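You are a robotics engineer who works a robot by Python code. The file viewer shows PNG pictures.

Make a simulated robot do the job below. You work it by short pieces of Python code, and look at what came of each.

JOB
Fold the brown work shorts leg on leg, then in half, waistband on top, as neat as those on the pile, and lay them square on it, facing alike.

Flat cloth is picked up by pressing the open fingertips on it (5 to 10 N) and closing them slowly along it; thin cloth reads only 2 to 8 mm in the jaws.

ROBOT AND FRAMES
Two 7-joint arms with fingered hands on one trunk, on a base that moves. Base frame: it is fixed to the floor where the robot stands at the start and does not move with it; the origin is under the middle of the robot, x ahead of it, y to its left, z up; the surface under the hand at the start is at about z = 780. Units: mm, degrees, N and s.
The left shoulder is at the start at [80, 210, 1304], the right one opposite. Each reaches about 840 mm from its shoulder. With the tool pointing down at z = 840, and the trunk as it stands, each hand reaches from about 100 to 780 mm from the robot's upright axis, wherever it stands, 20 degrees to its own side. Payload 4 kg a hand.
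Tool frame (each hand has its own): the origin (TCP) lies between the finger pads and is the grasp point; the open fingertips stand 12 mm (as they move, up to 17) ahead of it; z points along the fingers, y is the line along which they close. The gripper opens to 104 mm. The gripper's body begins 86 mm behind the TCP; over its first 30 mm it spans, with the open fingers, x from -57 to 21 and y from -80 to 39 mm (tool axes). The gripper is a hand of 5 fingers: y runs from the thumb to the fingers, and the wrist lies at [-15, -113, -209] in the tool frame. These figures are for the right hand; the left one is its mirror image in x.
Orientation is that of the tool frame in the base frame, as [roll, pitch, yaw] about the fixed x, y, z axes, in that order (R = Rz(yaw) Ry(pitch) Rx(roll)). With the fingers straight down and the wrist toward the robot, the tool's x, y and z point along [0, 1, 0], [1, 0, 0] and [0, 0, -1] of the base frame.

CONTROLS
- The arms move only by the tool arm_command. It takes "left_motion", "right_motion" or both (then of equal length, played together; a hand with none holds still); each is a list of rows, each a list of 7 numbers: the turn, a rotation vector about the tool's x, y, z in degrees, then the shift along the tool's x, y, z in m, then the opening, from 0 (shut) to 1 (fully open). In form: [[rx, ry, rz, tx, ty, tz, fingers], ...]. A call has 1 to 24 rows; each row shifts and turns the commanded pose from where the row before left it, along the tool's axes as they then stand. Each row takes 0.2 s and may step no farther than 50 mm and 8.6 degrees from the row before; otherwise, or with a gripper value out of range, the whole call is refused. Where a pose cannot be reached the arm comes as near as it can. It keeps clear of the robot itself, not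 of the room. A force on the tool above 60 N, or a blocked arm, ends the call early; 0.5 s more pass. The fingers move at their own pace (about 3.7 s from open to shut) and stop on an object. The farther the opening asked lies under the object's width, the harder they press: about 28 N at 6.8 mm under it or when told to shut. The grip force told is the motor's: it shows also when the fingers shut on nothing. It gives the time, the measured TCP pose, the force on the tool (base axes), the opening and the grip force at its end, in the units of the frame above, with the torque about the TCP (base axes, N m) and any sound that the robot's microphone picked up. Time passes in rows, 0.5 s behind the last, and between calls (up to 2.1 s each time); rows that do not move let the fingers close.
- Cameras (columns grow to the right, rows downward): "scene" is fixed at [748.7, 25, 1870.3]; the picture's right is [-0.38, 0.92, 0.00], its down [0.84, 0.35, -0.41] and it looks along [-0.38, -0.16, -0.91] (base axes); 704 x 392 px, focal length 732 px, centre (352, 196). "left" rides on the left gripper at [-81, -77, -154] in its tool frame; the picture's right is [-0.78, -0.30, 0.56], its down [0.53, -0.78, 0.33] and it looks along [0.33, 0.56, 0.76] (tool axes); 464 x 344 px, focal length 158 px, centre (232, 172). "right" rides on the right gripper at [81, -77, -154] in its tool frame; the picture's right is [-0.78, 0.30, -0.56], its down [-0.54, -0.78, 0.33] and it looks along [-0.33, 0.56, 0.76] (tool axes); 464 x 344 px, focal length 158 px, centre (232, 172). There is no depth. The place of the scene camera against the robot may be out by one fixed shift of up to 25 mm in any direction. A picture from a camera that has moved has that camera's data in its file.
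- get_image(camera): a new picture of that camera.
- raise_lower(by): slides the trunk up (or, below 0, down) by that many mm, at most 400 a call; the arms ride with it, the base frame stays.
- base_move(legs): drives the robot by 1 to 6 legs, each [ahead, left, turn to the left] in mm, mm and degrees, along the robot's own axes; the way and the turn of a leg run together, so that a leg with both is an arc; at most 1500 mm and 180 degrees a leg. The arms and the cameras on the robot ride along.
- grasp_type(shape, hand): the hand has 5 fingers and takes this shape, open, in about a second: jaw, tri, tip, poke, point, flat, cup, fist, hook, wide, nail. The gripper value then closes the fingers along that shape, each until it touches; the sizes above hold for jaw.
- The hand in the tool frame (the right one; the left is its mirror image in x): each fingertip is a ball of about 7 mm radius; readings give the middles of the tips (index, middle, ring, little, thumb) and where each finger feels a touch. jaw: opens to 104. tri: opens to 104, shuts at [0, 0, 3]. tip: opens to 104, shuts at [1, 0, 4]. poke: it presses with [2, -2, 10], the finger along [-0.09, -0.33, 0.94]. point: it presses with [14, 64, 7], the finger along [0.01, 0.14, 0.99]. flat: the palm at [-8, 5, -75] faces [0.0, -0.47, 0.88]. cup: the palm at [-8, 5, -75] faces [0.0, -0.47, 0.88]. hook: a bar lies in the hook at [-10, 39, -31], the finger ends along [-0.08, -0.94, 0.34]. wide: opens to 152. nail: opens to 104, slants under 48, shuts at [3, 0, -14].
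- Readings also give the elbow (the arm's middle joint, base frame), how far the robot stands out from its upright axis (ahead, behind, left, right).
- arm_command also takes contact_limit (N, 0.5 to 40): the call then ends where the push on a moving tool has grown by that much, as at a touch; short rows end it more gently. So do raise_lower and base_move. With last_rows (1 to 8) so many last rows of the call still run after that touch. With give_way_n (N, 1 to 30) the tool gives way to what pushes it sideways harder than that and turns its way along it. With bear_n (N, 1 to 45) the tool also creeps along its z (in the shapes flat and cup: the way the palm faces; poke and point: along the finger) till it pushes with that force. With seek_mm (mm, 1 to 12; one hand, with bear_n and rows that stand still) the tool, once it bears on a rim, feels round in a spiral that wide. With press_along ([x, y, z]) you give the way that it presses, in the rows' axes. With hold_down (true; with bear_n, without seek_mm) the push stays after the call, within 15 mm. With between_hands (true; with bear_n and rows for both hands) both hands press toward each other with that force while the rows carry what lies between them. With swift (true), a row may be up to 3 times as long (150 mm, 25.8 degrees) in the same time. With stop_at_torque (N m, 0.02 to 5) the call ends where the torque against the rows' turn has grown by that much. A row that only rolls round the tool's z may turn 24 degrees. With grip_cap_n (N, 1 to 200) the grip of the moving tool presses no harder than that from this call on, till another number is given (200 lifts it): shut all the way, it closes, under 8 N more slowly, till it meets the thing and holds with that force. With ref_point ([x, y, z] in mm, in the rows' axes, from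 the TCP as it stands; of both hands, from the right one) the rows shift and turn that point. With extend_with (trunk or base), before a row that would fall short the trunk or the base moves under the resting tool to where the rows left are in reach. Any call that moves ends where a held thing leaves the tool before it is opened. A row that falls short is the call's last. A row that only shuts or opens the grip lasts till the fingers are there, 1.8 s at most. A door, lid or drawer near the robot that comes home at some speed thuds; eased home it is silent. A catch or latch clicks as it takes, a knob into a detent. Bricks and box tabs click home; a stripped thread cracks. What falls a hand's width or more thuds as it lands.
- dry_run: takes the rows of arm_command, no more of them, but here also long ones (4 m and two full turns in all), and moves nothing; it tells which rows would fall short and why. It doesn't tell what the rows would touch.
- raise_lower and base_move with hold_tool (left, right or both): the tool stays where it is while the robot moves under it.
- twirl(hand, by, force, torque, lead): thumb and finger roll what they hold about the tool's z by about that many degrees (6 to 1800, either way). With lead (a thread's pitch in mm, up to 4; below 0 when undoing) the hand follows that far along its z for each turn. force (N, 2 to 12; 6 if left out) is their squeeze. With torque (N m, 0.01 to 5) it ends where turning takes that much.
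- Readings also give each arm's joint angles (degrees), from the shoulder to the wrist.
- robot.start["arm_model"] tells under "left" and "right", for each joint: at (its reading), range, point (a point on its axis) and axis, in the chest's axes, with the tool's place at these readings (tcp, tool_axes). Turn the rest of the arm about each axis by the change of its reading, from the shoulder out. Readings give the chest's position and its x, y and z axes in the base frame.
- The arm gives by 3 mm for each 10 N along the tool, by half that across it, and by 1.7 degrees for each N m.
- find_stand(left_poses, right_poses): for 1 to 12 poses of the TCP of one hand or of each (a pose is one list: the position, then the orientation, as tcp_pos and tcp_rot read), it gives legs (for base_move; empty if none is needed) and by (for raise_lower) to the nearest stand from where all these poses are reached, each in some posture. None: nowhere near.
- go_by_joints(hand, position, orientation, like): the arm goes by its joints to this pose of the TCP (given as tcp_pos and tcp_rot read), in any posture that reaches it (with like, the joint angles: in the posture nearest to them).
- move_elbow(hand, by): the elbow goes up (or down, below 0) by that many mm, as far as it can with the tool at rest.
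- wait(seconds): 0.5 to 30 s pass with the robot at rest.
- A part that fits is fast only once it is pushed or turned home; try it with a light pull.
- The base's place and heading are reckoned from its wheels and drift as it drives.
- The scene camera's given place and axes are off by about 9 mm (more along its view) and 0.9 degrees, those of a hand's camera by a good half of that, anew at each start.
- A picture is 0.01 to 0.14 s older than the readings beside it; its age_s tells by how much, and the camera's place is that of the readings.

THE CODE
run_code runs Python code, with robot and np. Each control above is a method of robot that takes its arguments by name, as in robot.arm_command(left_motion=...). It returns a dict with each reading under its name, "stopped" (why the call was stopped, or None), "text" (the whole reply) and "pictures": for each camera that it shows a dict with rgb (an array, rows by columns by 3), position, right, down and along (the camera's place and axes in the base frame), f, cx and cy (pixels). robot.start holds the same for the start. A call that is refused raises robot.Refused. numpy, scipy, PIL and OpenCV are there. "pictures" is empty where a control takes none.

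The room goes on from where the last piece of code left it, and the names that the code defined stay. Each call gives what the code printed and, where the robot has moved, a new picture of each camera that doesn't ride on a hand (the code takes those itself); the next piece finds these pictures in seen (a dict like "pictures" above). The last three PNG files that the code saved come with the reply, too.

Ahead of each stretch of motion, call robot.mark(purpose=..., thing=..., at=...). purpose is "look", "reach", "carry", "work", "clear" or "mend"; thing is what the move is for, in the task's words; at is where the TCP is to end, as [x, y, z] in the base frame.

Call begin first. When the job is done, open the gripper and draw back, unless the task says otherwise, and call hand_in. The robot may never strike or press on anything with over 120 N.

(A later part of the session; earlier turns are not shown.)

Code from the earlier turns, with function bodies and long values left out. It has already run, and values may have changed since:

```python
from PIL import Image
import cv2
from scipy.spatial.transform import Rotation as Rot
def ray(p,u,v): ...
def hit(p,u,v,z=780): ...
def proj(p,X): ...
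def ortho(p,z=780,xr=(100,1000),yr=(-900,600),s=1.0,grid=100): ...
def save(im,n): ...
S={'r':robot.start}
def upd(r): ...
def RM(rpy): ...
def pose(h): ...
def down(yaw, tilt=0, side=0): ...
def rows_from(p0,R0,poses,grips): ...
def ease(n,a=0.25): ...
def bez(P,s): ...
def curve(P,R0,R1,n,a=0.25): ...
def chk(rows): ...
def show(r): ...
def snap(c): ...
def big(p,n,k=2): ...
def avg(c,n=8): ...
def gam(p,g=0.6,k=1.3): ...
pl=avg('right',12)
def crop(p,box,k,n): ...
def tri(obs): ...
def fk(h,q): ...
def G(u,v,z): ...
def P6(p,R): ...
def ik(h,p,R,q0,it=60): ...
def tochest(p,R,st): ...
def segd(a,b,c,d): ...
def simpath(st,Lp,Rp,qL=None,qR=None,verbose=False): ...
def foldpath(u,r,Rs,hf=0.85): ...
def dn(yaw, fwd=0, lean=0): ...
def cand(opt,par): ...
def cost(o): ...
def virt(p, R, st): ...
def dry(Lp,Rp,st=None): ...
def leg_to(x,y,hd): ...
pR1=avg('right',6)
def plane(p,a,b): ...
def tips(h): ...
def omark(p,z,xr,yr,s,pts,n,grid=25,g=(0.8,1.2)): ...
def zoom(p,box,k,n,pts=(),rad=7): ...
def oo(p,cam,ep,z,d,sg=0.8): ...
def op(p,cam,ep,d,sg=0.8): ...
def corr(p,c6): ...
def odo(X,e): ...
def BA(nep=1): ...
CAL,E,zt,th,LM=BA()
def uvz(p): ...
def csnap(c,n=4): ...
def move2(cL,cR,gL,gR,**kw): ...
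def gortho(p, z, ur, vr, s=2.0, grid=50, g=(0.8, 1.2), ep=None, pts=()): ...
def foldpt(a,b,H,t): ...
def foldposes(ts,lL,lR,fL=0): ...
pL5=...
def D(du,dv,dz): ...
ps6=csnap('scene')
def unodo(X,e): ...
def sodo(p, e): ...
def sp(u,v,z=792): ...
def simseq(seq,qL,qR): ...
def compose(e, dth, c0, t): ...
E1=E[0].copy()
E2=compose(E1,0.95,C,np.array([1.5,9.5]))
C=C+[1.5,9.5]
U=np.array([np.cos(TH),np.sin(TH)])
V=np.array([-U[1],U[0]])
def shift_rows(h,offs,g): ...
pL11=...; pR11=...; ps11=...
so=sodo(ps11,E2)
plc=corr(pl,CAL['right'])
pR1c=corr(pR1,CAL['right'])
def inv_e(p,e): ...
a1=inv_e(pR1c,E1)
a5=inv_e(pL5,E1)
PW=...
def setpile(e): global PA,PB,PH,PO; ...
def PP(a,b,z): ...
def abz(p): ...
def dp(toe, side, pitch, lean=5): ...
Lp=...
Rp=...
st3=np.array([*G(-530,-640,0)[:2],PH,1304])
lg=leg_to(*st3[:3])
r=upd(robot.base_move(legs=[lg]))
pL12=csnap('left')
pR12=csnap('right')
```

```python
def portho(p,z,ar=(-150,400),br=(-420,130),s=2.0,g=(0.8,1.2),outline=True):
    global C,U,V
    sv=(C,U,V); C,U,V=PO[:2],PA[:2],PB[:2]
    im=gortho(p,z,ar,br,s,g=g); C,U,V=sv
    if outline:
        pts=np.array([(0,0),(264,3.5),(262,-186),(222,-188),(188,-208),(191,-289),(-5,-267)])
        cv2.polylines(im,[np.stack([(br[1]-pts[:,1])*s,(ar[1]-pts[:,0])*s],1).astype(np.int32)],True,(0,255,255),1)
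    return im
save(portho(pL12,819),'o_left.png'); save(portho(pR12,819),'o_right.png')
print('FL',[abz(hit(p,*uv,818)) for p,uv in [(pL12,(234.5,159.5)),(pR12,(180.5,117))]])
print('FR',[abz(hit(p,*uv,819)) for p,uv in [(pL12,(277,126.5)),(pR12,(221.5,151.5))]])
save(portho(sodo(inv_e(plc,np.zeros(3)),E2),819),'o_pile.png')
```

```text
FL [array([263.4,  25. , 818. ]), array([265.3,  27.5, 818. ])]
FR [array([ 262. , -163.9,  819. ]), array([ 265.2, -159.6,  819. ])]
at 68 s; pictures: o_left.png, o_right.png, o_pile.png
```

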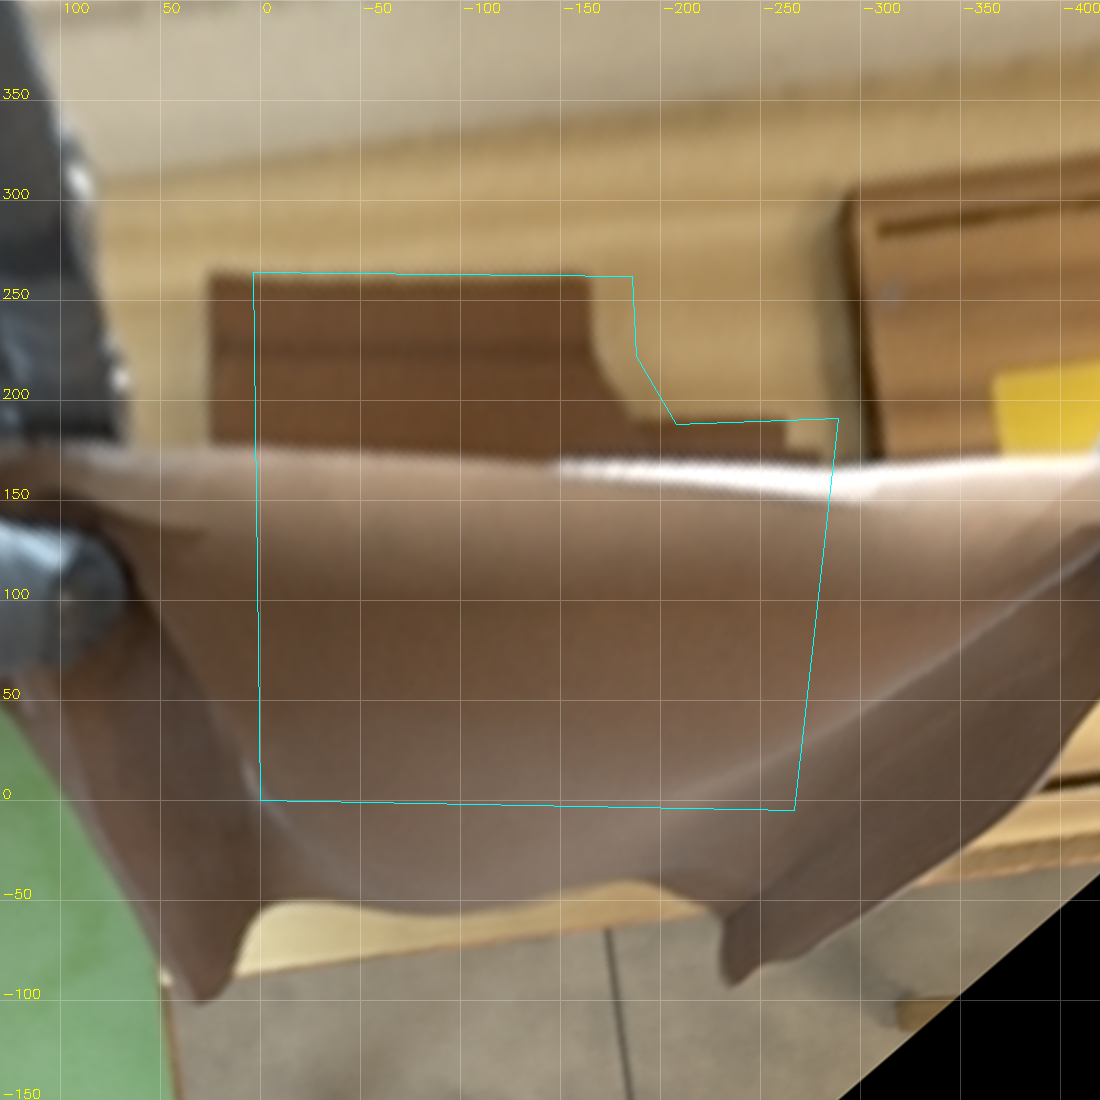

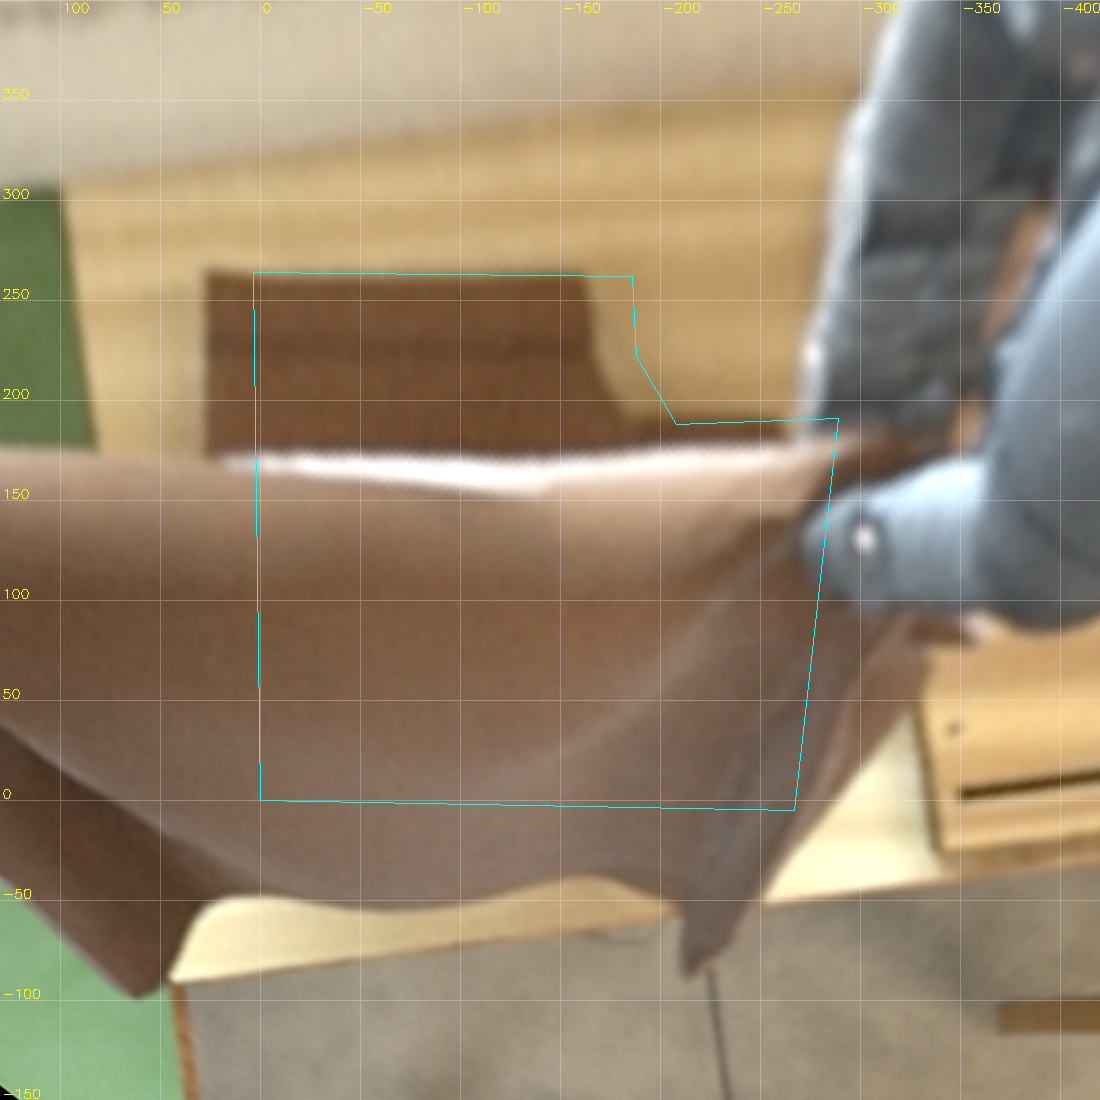

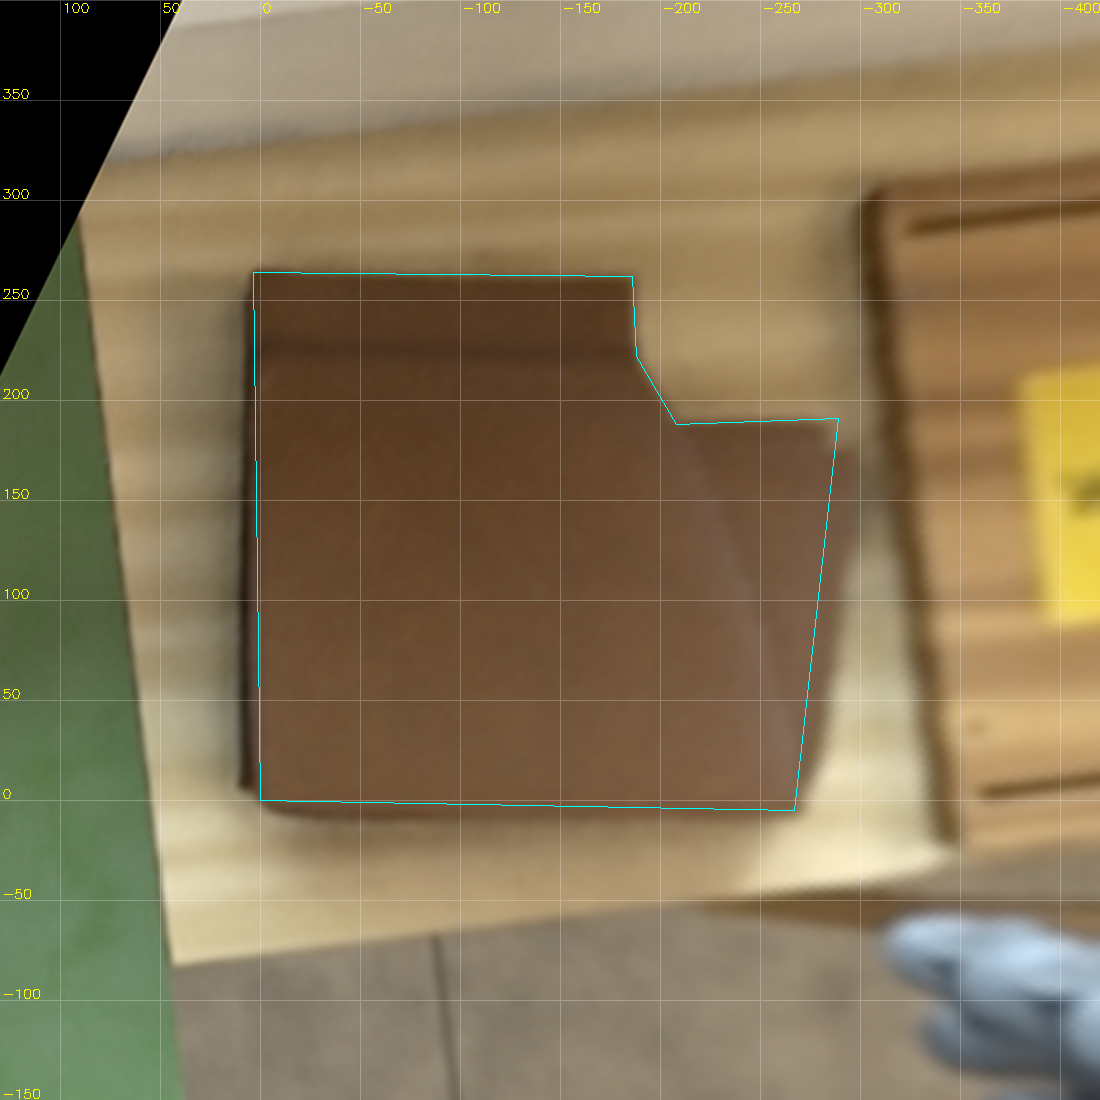

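```python
E3=compose(E2,0.25,PO[:2],(22*PB)[:2]); setpile(E3); print(abz(pose('left')[0]),abz(pose('right')[0]),PH)
pL,RL=pose('left'); pR,RR=pose('right')
n=16
cL=curve([pL,PP(232,-40,1108)],RL,dp(8,1,40),n,0.35); cR=curve([pR,PP(234,-228.5,1108)],RR,dp(8,-1,40),n,0.35)
t=dry(cL,cR); print(t)
if t.startswith('every'):
    robot.mark(purpose="carry",thing="folded brown work shorts to the pile",at=[float(x) for x in PP(18,-37,838)])
    r=move2(cL,cR,0,0)
    pL13=csnap('left'); pR13=csnap('right')
    big(gam(pL13,0.7,1.2),'left.png'); big(gam(pR13,0.7,1.2),'right.png')
    print(abz(pose('left')[0]),abz(pose('right')[0]))
```

```text
[ -36.7  -30.3 1111.6] [ -32.1 -218.8 1111.7] -12.188650659473382
every row is in reach
left fingertips at the last pose, as now bent (base frame): [[695.0, -749.0, 1113.0], [697.0, -737.0, 1113.0], [699.0, -721.0, 1114.0], [698.0, -704.0, 1124.0], [681.0, -742.0, 1105.0]]
right fingertips at the last pose, as now bent (base frame): [[658.0, -928.0, 1114.0], [654.0, -941.0, 1112.0], [648.0, -956.0, 1112.0], [640.0, -970.0, 1122.0], [644.0, -927.0, 1107.0]]
stopped None clock 71.7
left tcp_pos=[684.4, -744.4, 1106.3] tcp_rot=[140.1, -1.5, 68.3] force=[-1.2, -1.1, -1.1] width=8.6 gripper_force=28.4 joint angles=[2.9, 58.6, -19.5, 42.2, 15.3, -21.7, 0.0] elbow=[208.0, -535.0, 1132.0]
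right tcp_pos=[646.4, -927.7, 1107.5] tcp_rot=[140.2, 1.3, 87.3] force=[0.1, 1.2, -0.9] width=3.7 gripper_force=28.0 joint angles=[0.9, 62.3, -34.2, 39.4, -0.9, -22.1, 30.3] elbow=[128.0, -983.0, 1150.0]
base [-159.3, -694.3, -11.7] chest [-151.5, -694.6, 1303.8]
[ 232.7  -40.  1106.3] [ 234.2 -227.2 1107.5]
at 73 s; pictures: scene, left.png, right.png
```

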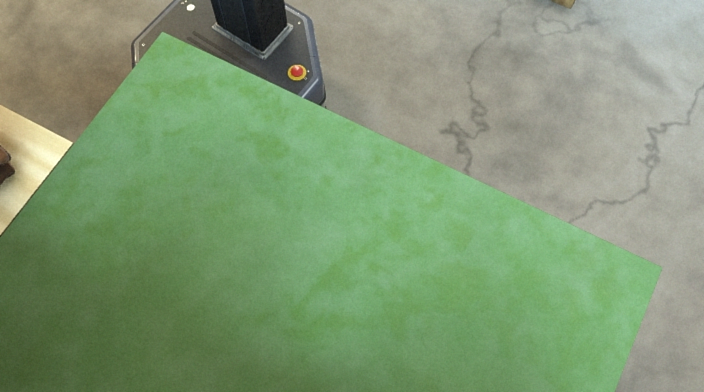

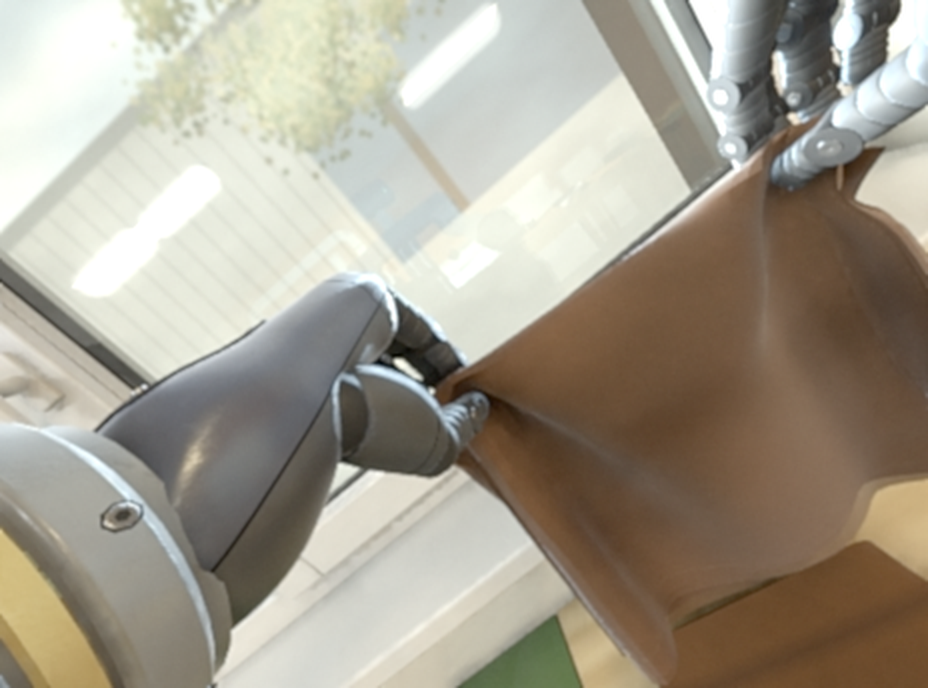

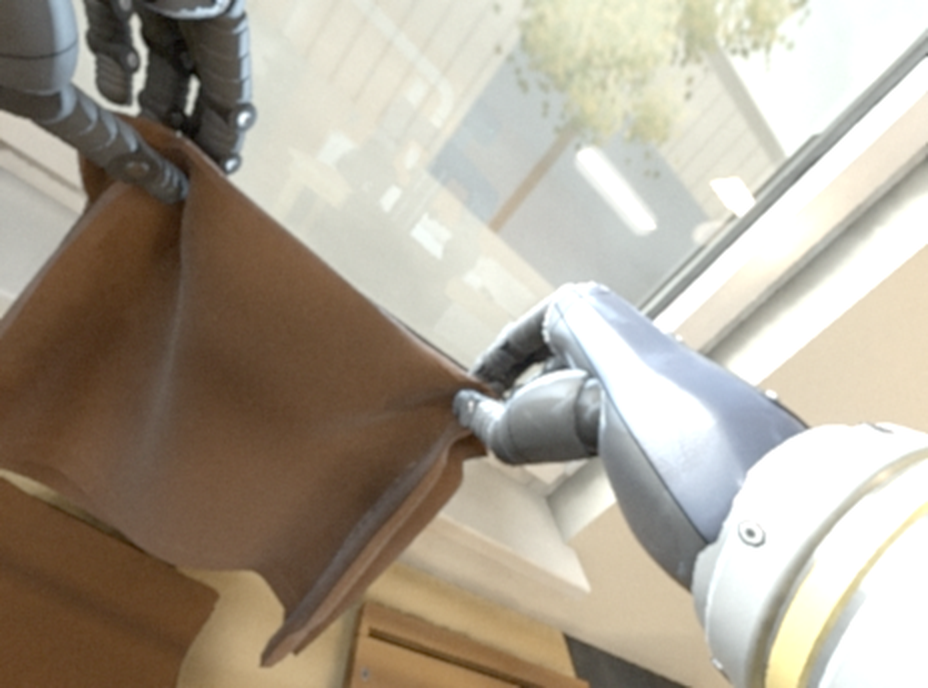

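```python
print(abz(pL13['position']),abz(pR13['position']))
save(portho(pL13,905,(100,400),(-380,80),2.5,g=(0.6,1.3)),'o_left.png'); save(portho(pR13,905,(100,400),(-380,80),2.5,g=(0.6,1.3)),'o_right.png')
crop(gam(pR13,0.6,1.3),(60,190,260,344),6,'c2.png')
```

```text
[  72.3  -92.1 1173.7] [  65.4 -166.3 1173.5]
at 73 s; pictures: o_left.png, o_right.png, c2.png
```

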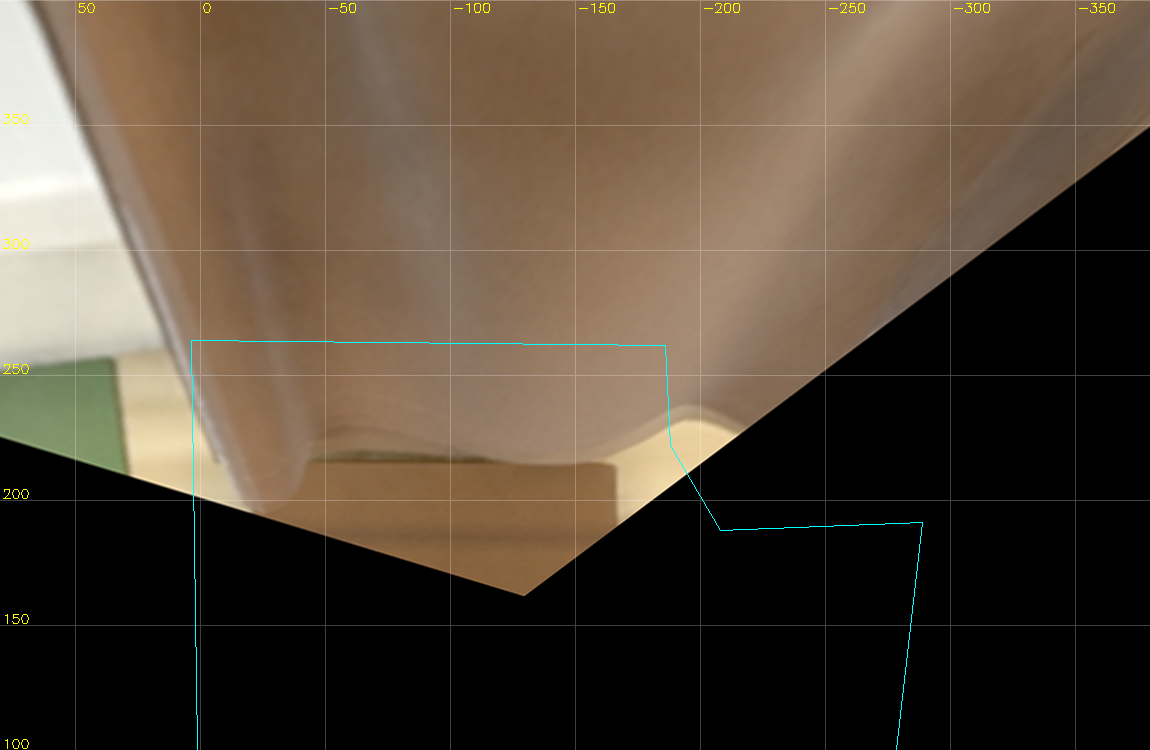

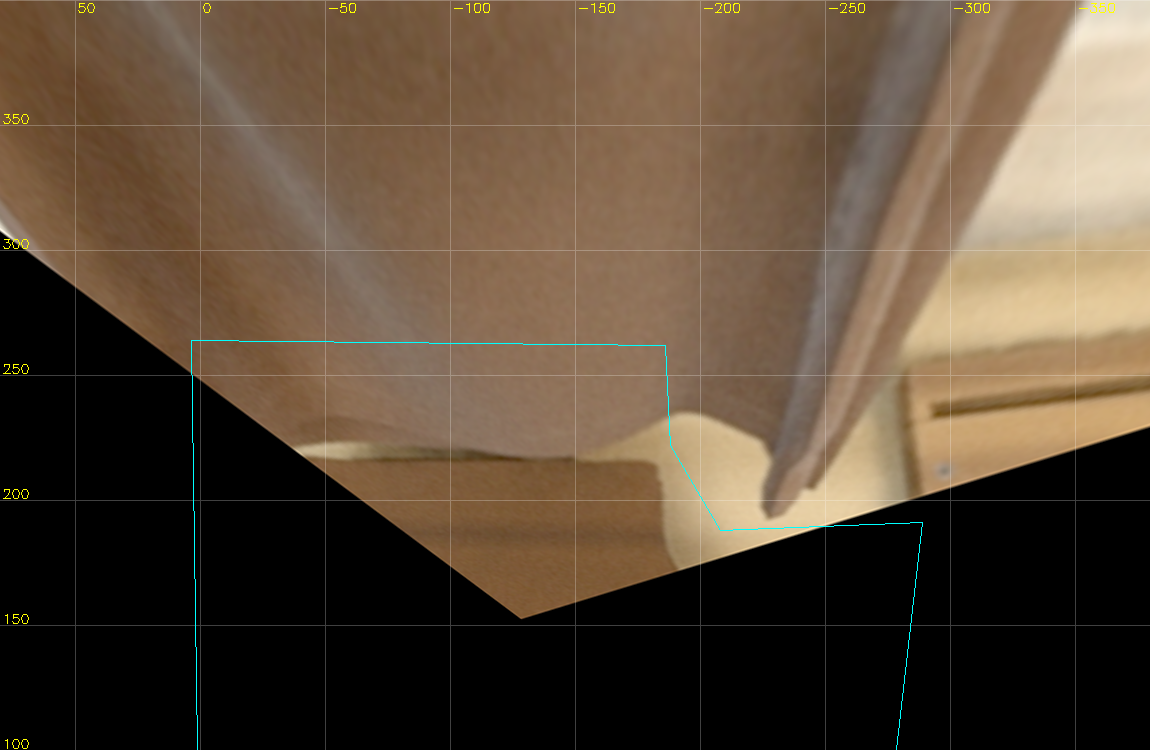

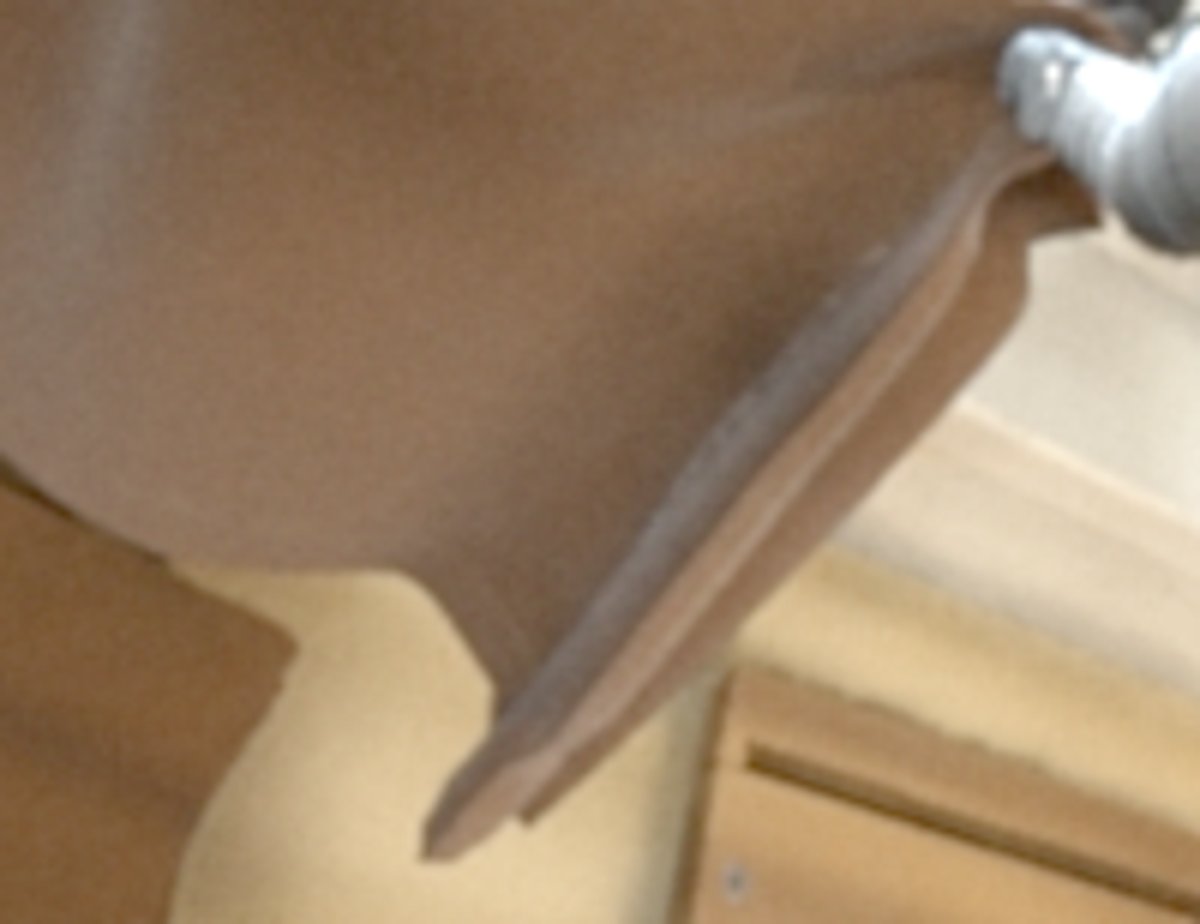

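```python
pL,RL=pose('left'); pR,RR=pose('right')
n=5
cL=curve([pL,PP(253,-56,1096)],RL,dp(8,1,40),n,0.4); cR=curve([pR,PP(254,-244,1096)],RR,dp(8,-1,40),n,0.4)
t=dry(cL,cR); print(t)
if t.startswith('every'):
    r=move2(cL,cR,0,0)
    r=upd(robot.raise_lower(by=-68)); show(r)
    pL14=csnap('left'); pR14=csnap('right')
    big(gam(pL14,0.7,1.2),'left.png'); big(gam(pR14,0.7,1.2),'right.png')
    print(abz(pose('left')[0]),abz(pose('right')[0]))
    im=np.hstack([portho(p,826,(100,400),(-380,80),1.6,g=(0.6,1.3)) for p in (pL14,pR14)]); save(im,'o_both.png')
```

```text
every row is in reach
left fingertips at the last pose, as now bent (base frame): [[712.0, -769.0, 1104.0], [715.0, -757.0, 1103.0], [716.0, -740.0, 1102.0], [715.0, -723.0, 1113.0], [697.0, -762.0, 1096.0]]
right fingertips at the last pose, as now bent (base frame): [[675.0, -949.0, 1103.0], [671.0, -962.0, 1101.0], [663.0, -977.0, 1100.0], [656.0, -991.0, 1111.0], [660.0, -947.0, 1096.0]]
stopped None clock 74.2
left tcp_pos=[701.2, -764.6, 1097.0] tcp_rot=[139.8, -1.1, 68.7] force=[-2.6, -1.5, -1.1] width=8.6 gripper_force=27.9 joint angles=[-0.9, 63.5, -18.3, 30.6, 13.7, -15.2, 1.5] elbow=[219.0, -555.0, 1153.0]
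right tcp_pos=[662.8, -948.9, 1096.3] tcp_rot=[139.4, 1.2, 87.0] force=[-0.6, 2.6, -1.1] width=3.7 gripper_force=28.3 joint angles=[0.2, 65.5, -34.3, 29.5, 0.9, -14.8, 29.4] elbow=[137.0, -981.0, 1164.0]
base [-159.3, -694.3, -11.7] chest [-151.4, -694.7, 1303.8]
stopped None clock 75.8
left tcp_pos=[700.5, -765.0, 1029.4] tcp_rot=[139.7, -1.1, 68.8] force=[-0.9, -1.1, -1.4] width=8.6 gripper_force=28.1 joint angles=[-0.4, 63.7, -20.2, 30.7, 13.3, -15.2, 3.6] elbow=[220.0, -552.0, 1085.0]
right tcp_pos=[662.1, -948.7, 1029.4] tcp_rot=[139.4, 1.2, 87.0] force=[3.4, 1.5, -1.8] width=3.7 gripper_force=28.1 joint angles=[0.7, 65.8, -36.1, 29.8, 0.9, -15.0, 31.1] elbow=[137.0, -984.0, 1097.0]
base [-159.3, -694.3, -11.7] chest [-152.1, -694.6, 1234.8]
[ 252.8  -56.8 1029.4] [ 254.  -244.4 1029.4]
at 77 s; pictures: scene, left.png, right.png, o_both.png
```

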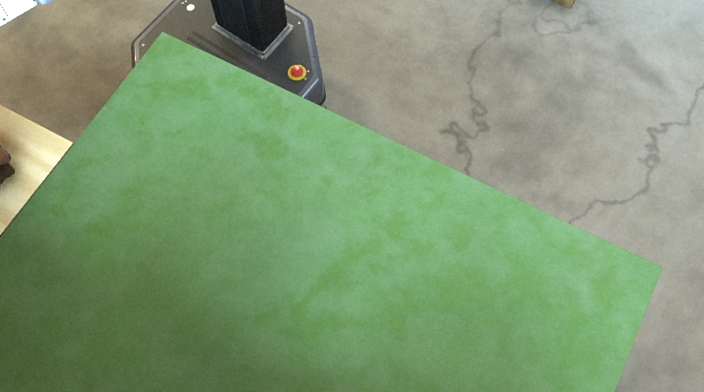

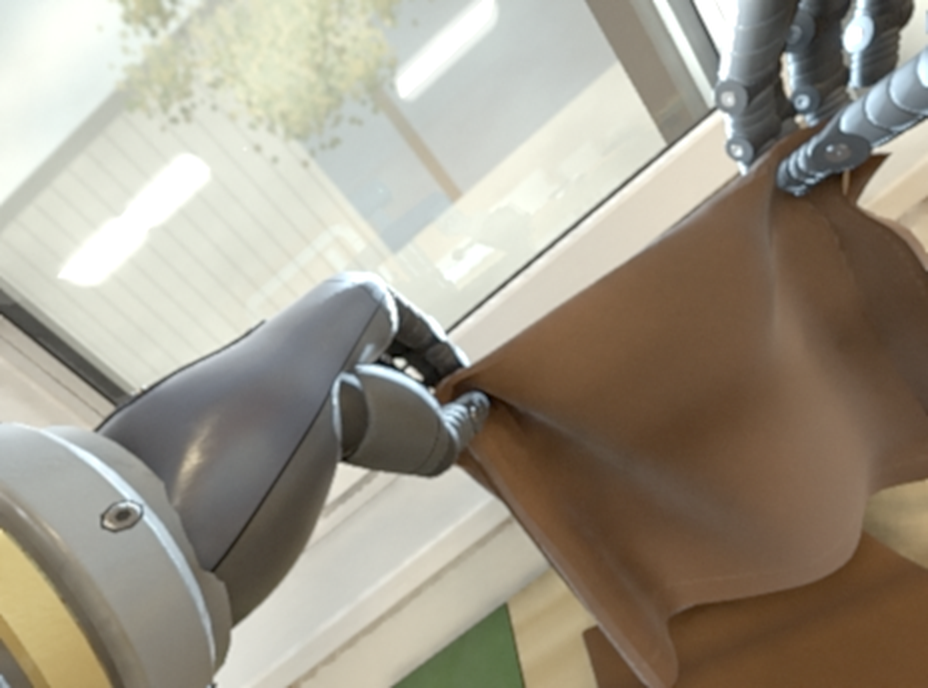

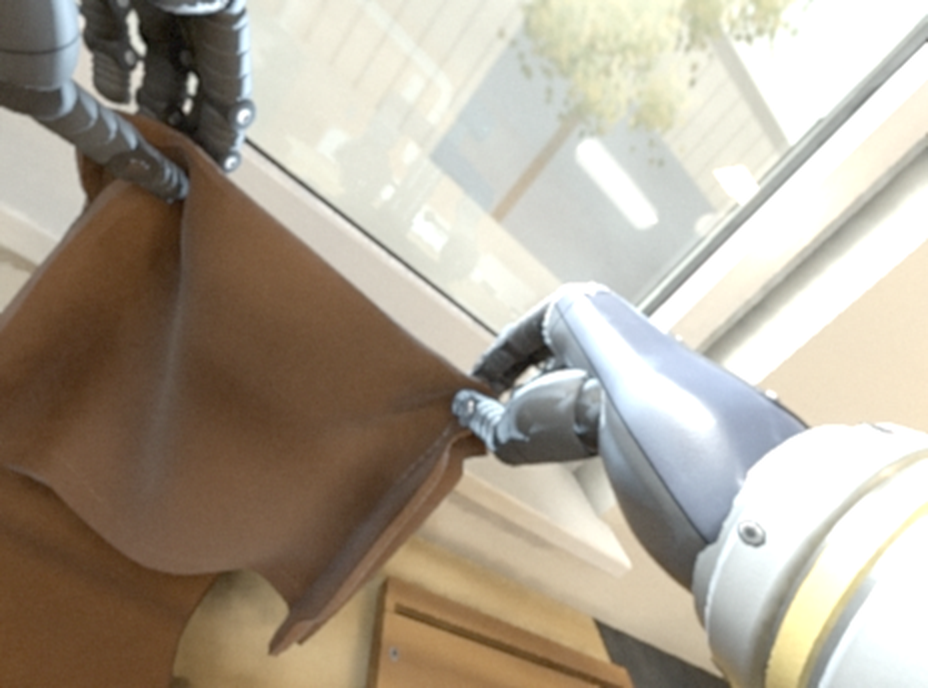

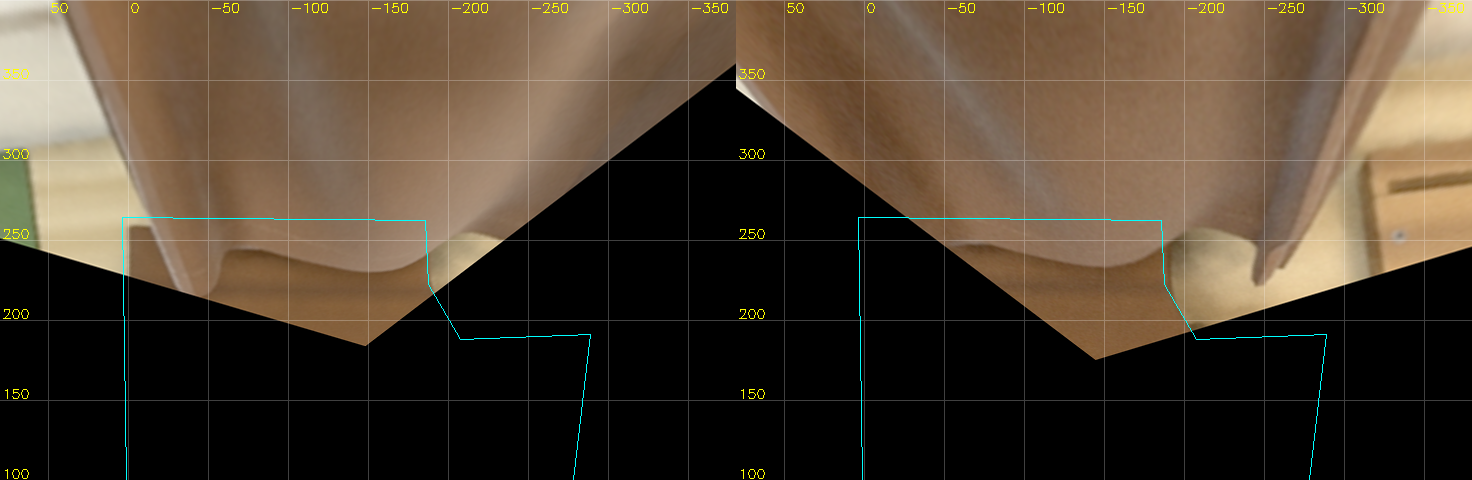

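```python
from scipy.interpolate import CubicSpline
KP=np.array([(253,1029,-19,40),(225,1016,-19,40),(195,1002,-19,41),(150,974,-18,43),(100,926,-12,46),(58,876,-4,48),(32,850,0,49),(18,840,0,50)],float)
sK=np.r_[0,np.cumsum(np.linalg.norm(np.diff(KP[:,:2],axis=0),axis=1))]; CS=CubicSpline(sK,KP,bc_type='natural')
def lay(s0,s1,n,a=0.3):
    A=[];B=[]
    for s in s0+(s1-s0)*ease(n,a):
        x,z,db,pt=CS(s); A.append((PP(x,-37.5+db,z),dp(8,1,pt))); B.append((PP(x+0.5,-225.5+db,z),dp(8,-1,pt)))
    return A,B
print(sK); A,B=lay(0,sK[-1],20); print(dry(A,B))
s1=sK[3]; A,B=lay(0,s1,9)
r=move2(A,B,0,0)
pL15=csnap('left'); pR15=csnap('right')
big(gam(pL15,0.6,1.2),'left.png'); big(gam(pR15,0.6,1.2),'right.png')
im=np.hstack([portho(p,822,(50,400),(-380,80),1.6,g=(0.6,1.3)) for p in (pL15,pR15)]); save(im,'o_both.png')
```

```text
[  0.          30.87069808  63.9765888  116.9765888  186.2874826
 251.58679347 288.35634609 305.56099663]
every row is in reach
left fingertips at the last pose, as now bent (base frame): [[486.0, -701.0, 847.0], [489.0, -688.0, 847.0], [491.0, -671.0, 845.0], [488.0, -654.0, 856.0], [473.0, -694.0, 837.0]]
right fingertips at the last pose, as now bent (base frame): [[448.0, -881.0, 847.0], [445.0, -894.0, 845.0], [437.0, -910.0, 843.0], [428.0, -923.0, 853.0], [435.0, -880.0, 837.0]]
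stopped None clock 78.8
left tcp_pos=[600.3, -741.7, 972.9] tcp_rot=[136.8, -2.0, 68.4] force=[0.0, -2.6, -0.9] width=8.6 gripper_force=27.8 joint angles=[2.6, 36.3, -16.4, 64.2, 1.3, -19.1, 6.4] elbow=[125.0, -524.0, 982.0]
right tcp_pos=[561.3, -925.7, 972.9] tcp_rot=[136.8, 1.9, 87.3] force=[2.1, 1.9, -0.4] width=3.7 gripper_force=28.0 joint angles=[7.1, 39.1, -31.6, 63.5, -16.4, -21.2, 34.1] elbow=[42.0, -982.0, 991.0]
base [-159.3, -694.3, -11.7] chest [-153.0, -694.5, 1234.8]
at 81 s; pictures: scene, left.png, right.png, o_both.png
```

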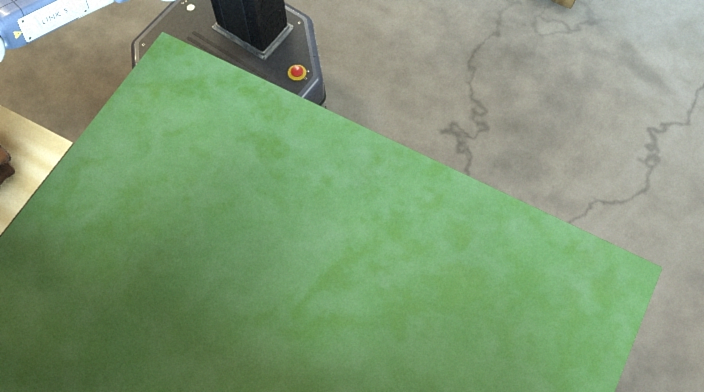

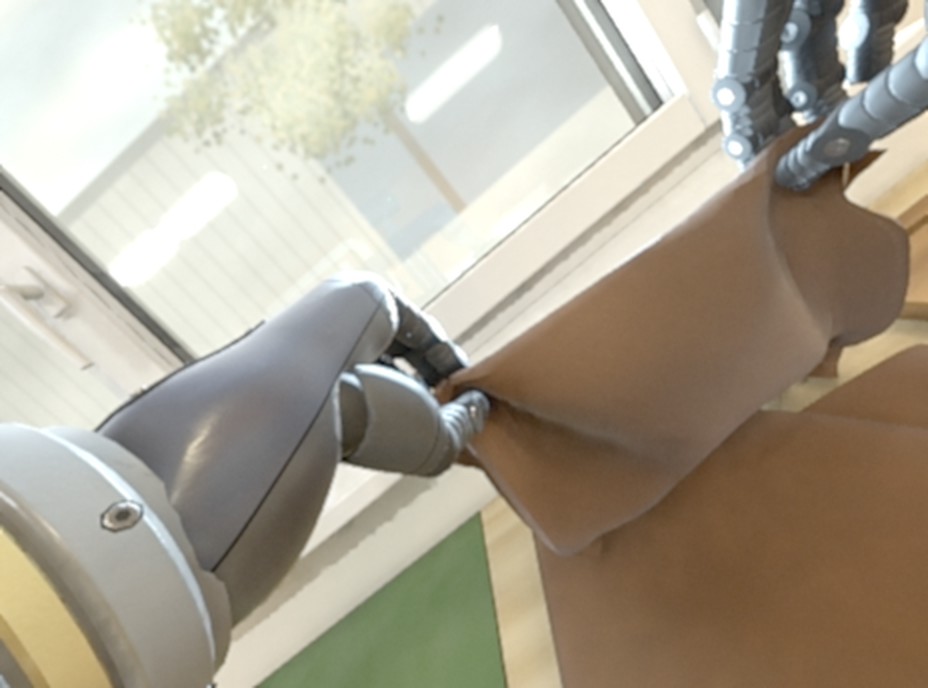

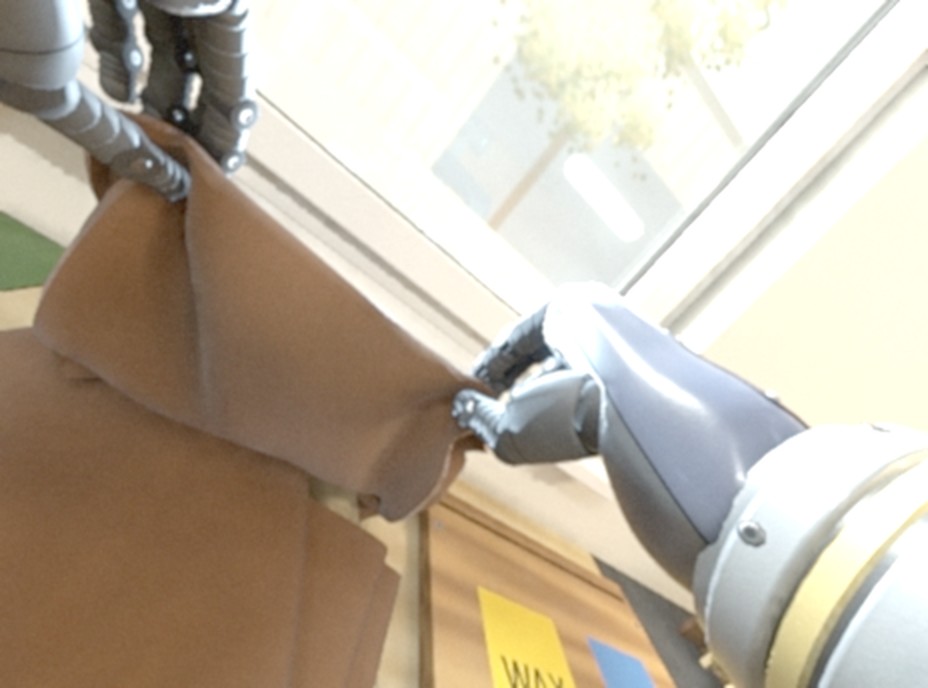

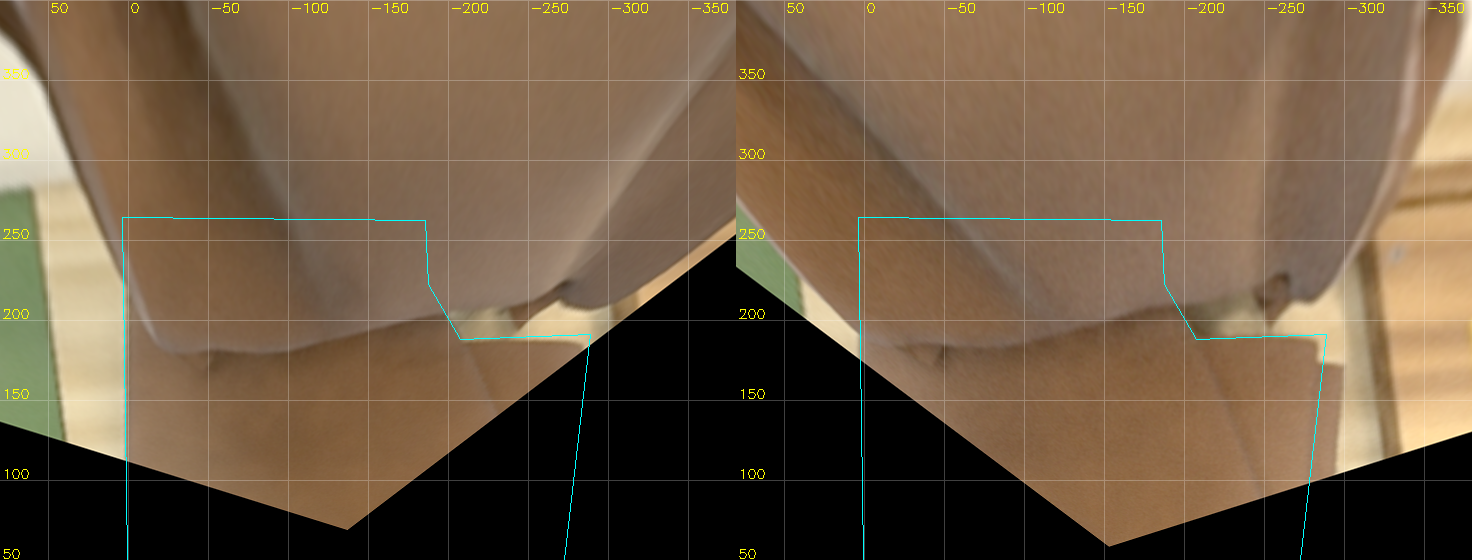

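```python
pL15=csnap('left',12); pR15=csnap('right',12)
def crop2(p,box,k,g=(0.6,1.3),st=None):
    f=p['f32'][box[1]:box[3],box[0]:box[2]]
    lo,hi=st if st else (0,255)
    a=np.clip((f-lo)/(hi-lo),0,1)**g[0]*g[1]
    return np.array(Image.fromarray((np.clip(a,0,1)*255).astype(np.uint8)).resize(((box[2]-box[0])*k,(box[3]-box[1])*k),Image.BICUBIC))
save(np.hstack([crop2(pL15,(250,225,340,305),8,(1,1),(25,150)),crop2(pR15,(0,140,90,220),8,(1,1),(25,150))]),'c1.png')
save(np.hstack([crop2(pL15,(374,130,464,220),8,(1,1),(25,170)),crop2(pR15,(150,205,240,295),8,(1,1),(25,170))]),'c2.png')
print(abz(tri([(pL15,300,277),(pR15,35,188)])[0]),abz(tri([(pL15,417,187),(pR15,181,258)])[0]),abz(tri([(pL15,405,188),(pR15,181,258)])[0]))
```

```text
[157.5 -52.4 837.5] [ 220.7 -260.   801.5] [ 266.3 -274.1  763.2]
at 81 s; pictures: c1.png, c2.png
```

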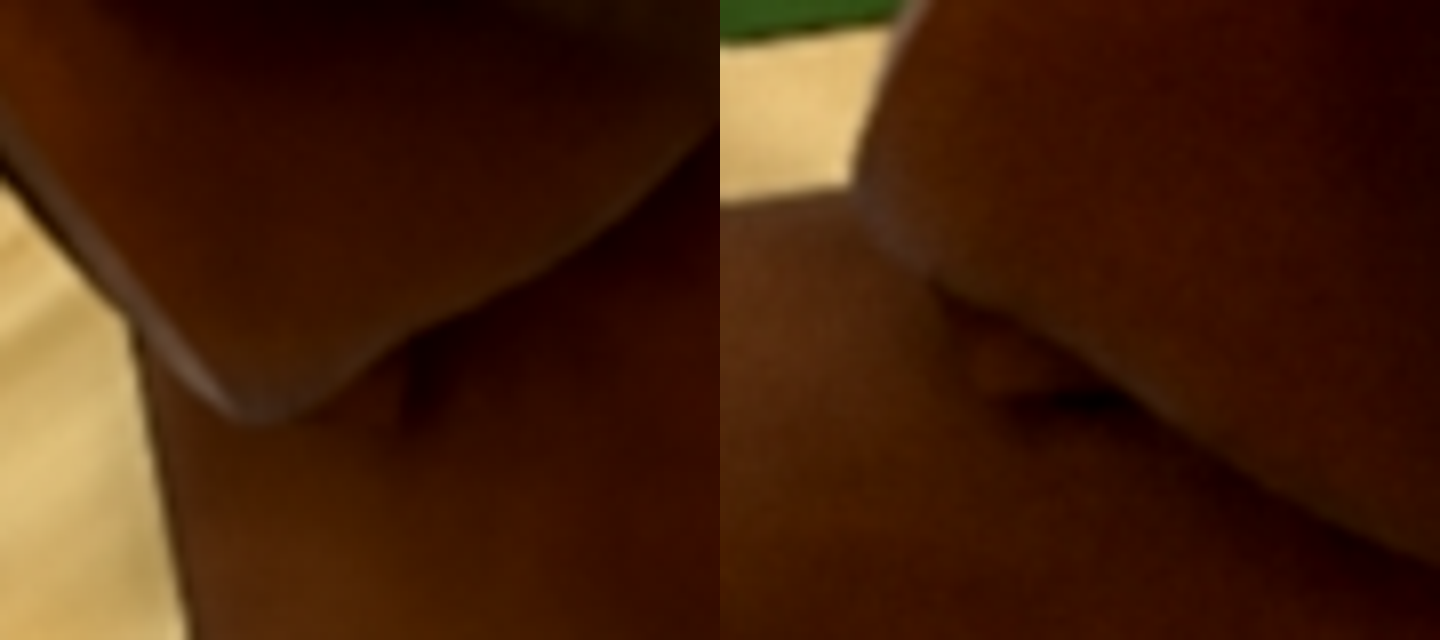

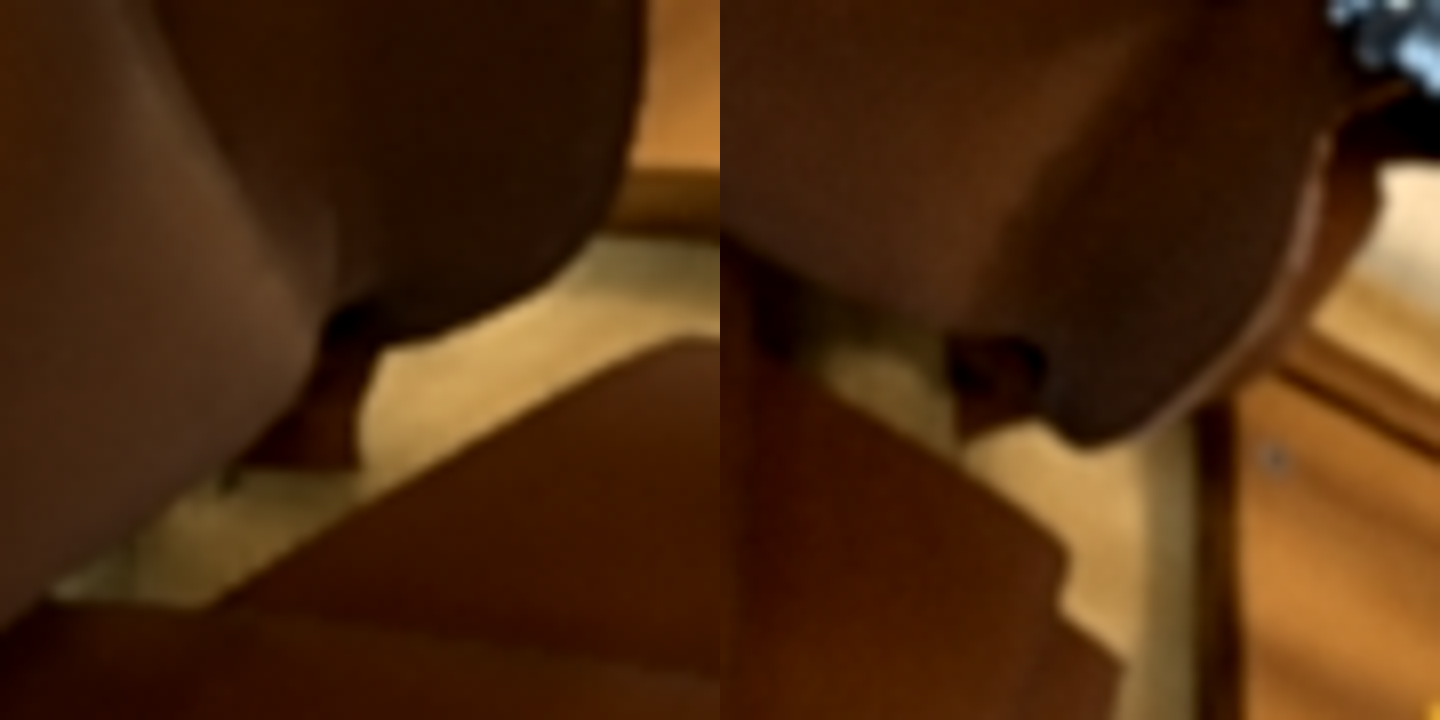

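```python
def both_to(pts,n,a=0.35,pitch=43):
    pL,RL=pose('left'); pR,RR=pose('right')
    A=curve([pL]+[PP(x,-37.5+db,z) for x,db,z in pts],RL,dp(8,1,pitch),n,a); B=curve([pR]+[PP(x+0.5,-225.5+db,z) for x,db,z in pts],RR,dp(8,-1,pitch),n,a)
    return A,B
def views(zz=822,ar=(50,400)):
    global pLx,pRx
    pLx=csnap('left',10); pRx=csnap('right',10)
    big(gam(pLx,0.6,1.2),'left.png'); big(gam(pRx,0.6,1.2),'right.png')
    save(np.hstack([portho(p,zz,ar,(-380,80),1.6,g=(0.75,1.6)) for p in (pLx,pRx)]),'o_both.png')
    print(abz(pose('left')[0]),abz(pose('right')[0]))
A,B=both_to([(166,-16,1016)],6)
robot.mark(purpose="mend",thing="turned-under hem corner of the shorts",at=[float(x) for x in A[-1][0]])
r=move2(A,B,0,0); views()
```

```text
stopped None clock 82.4
left tcp_pos=[615.9, -743.6, 1015.7] tcp_rot=[136.8, -2.1, 68.5] force=[-0.7, -2.9, -2.9] width=8.6 gripper_force=27.6 joint angles=[3.1, 41.8, -17.1, 64.4, 3.8, -24.4, 5.5] elbow=[148.0, -526.0, 999.0]
right tcp_pos=[577.3, -927.6, 1015.5] tcp_rot=[137.0, 1.8, 87.0] force=[0.9, 2.3, -4.1] width=3.7 gripper_force=27.9 joint angles=[7.2, 45.1, -33.1, 63.4, -10.3, -26.3, 31.3] elbow=[65.0, -991.0, 1011.0]
base [-159.3, -694.3, -11.7] chest [-152.6, -694.6, 1234.8]
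[ 165.5  -53.7 1015.7] [ 166.7 -241.7 1015.5]
at 83 s; pictures: scene, left.png, right.png, o_both.png
```

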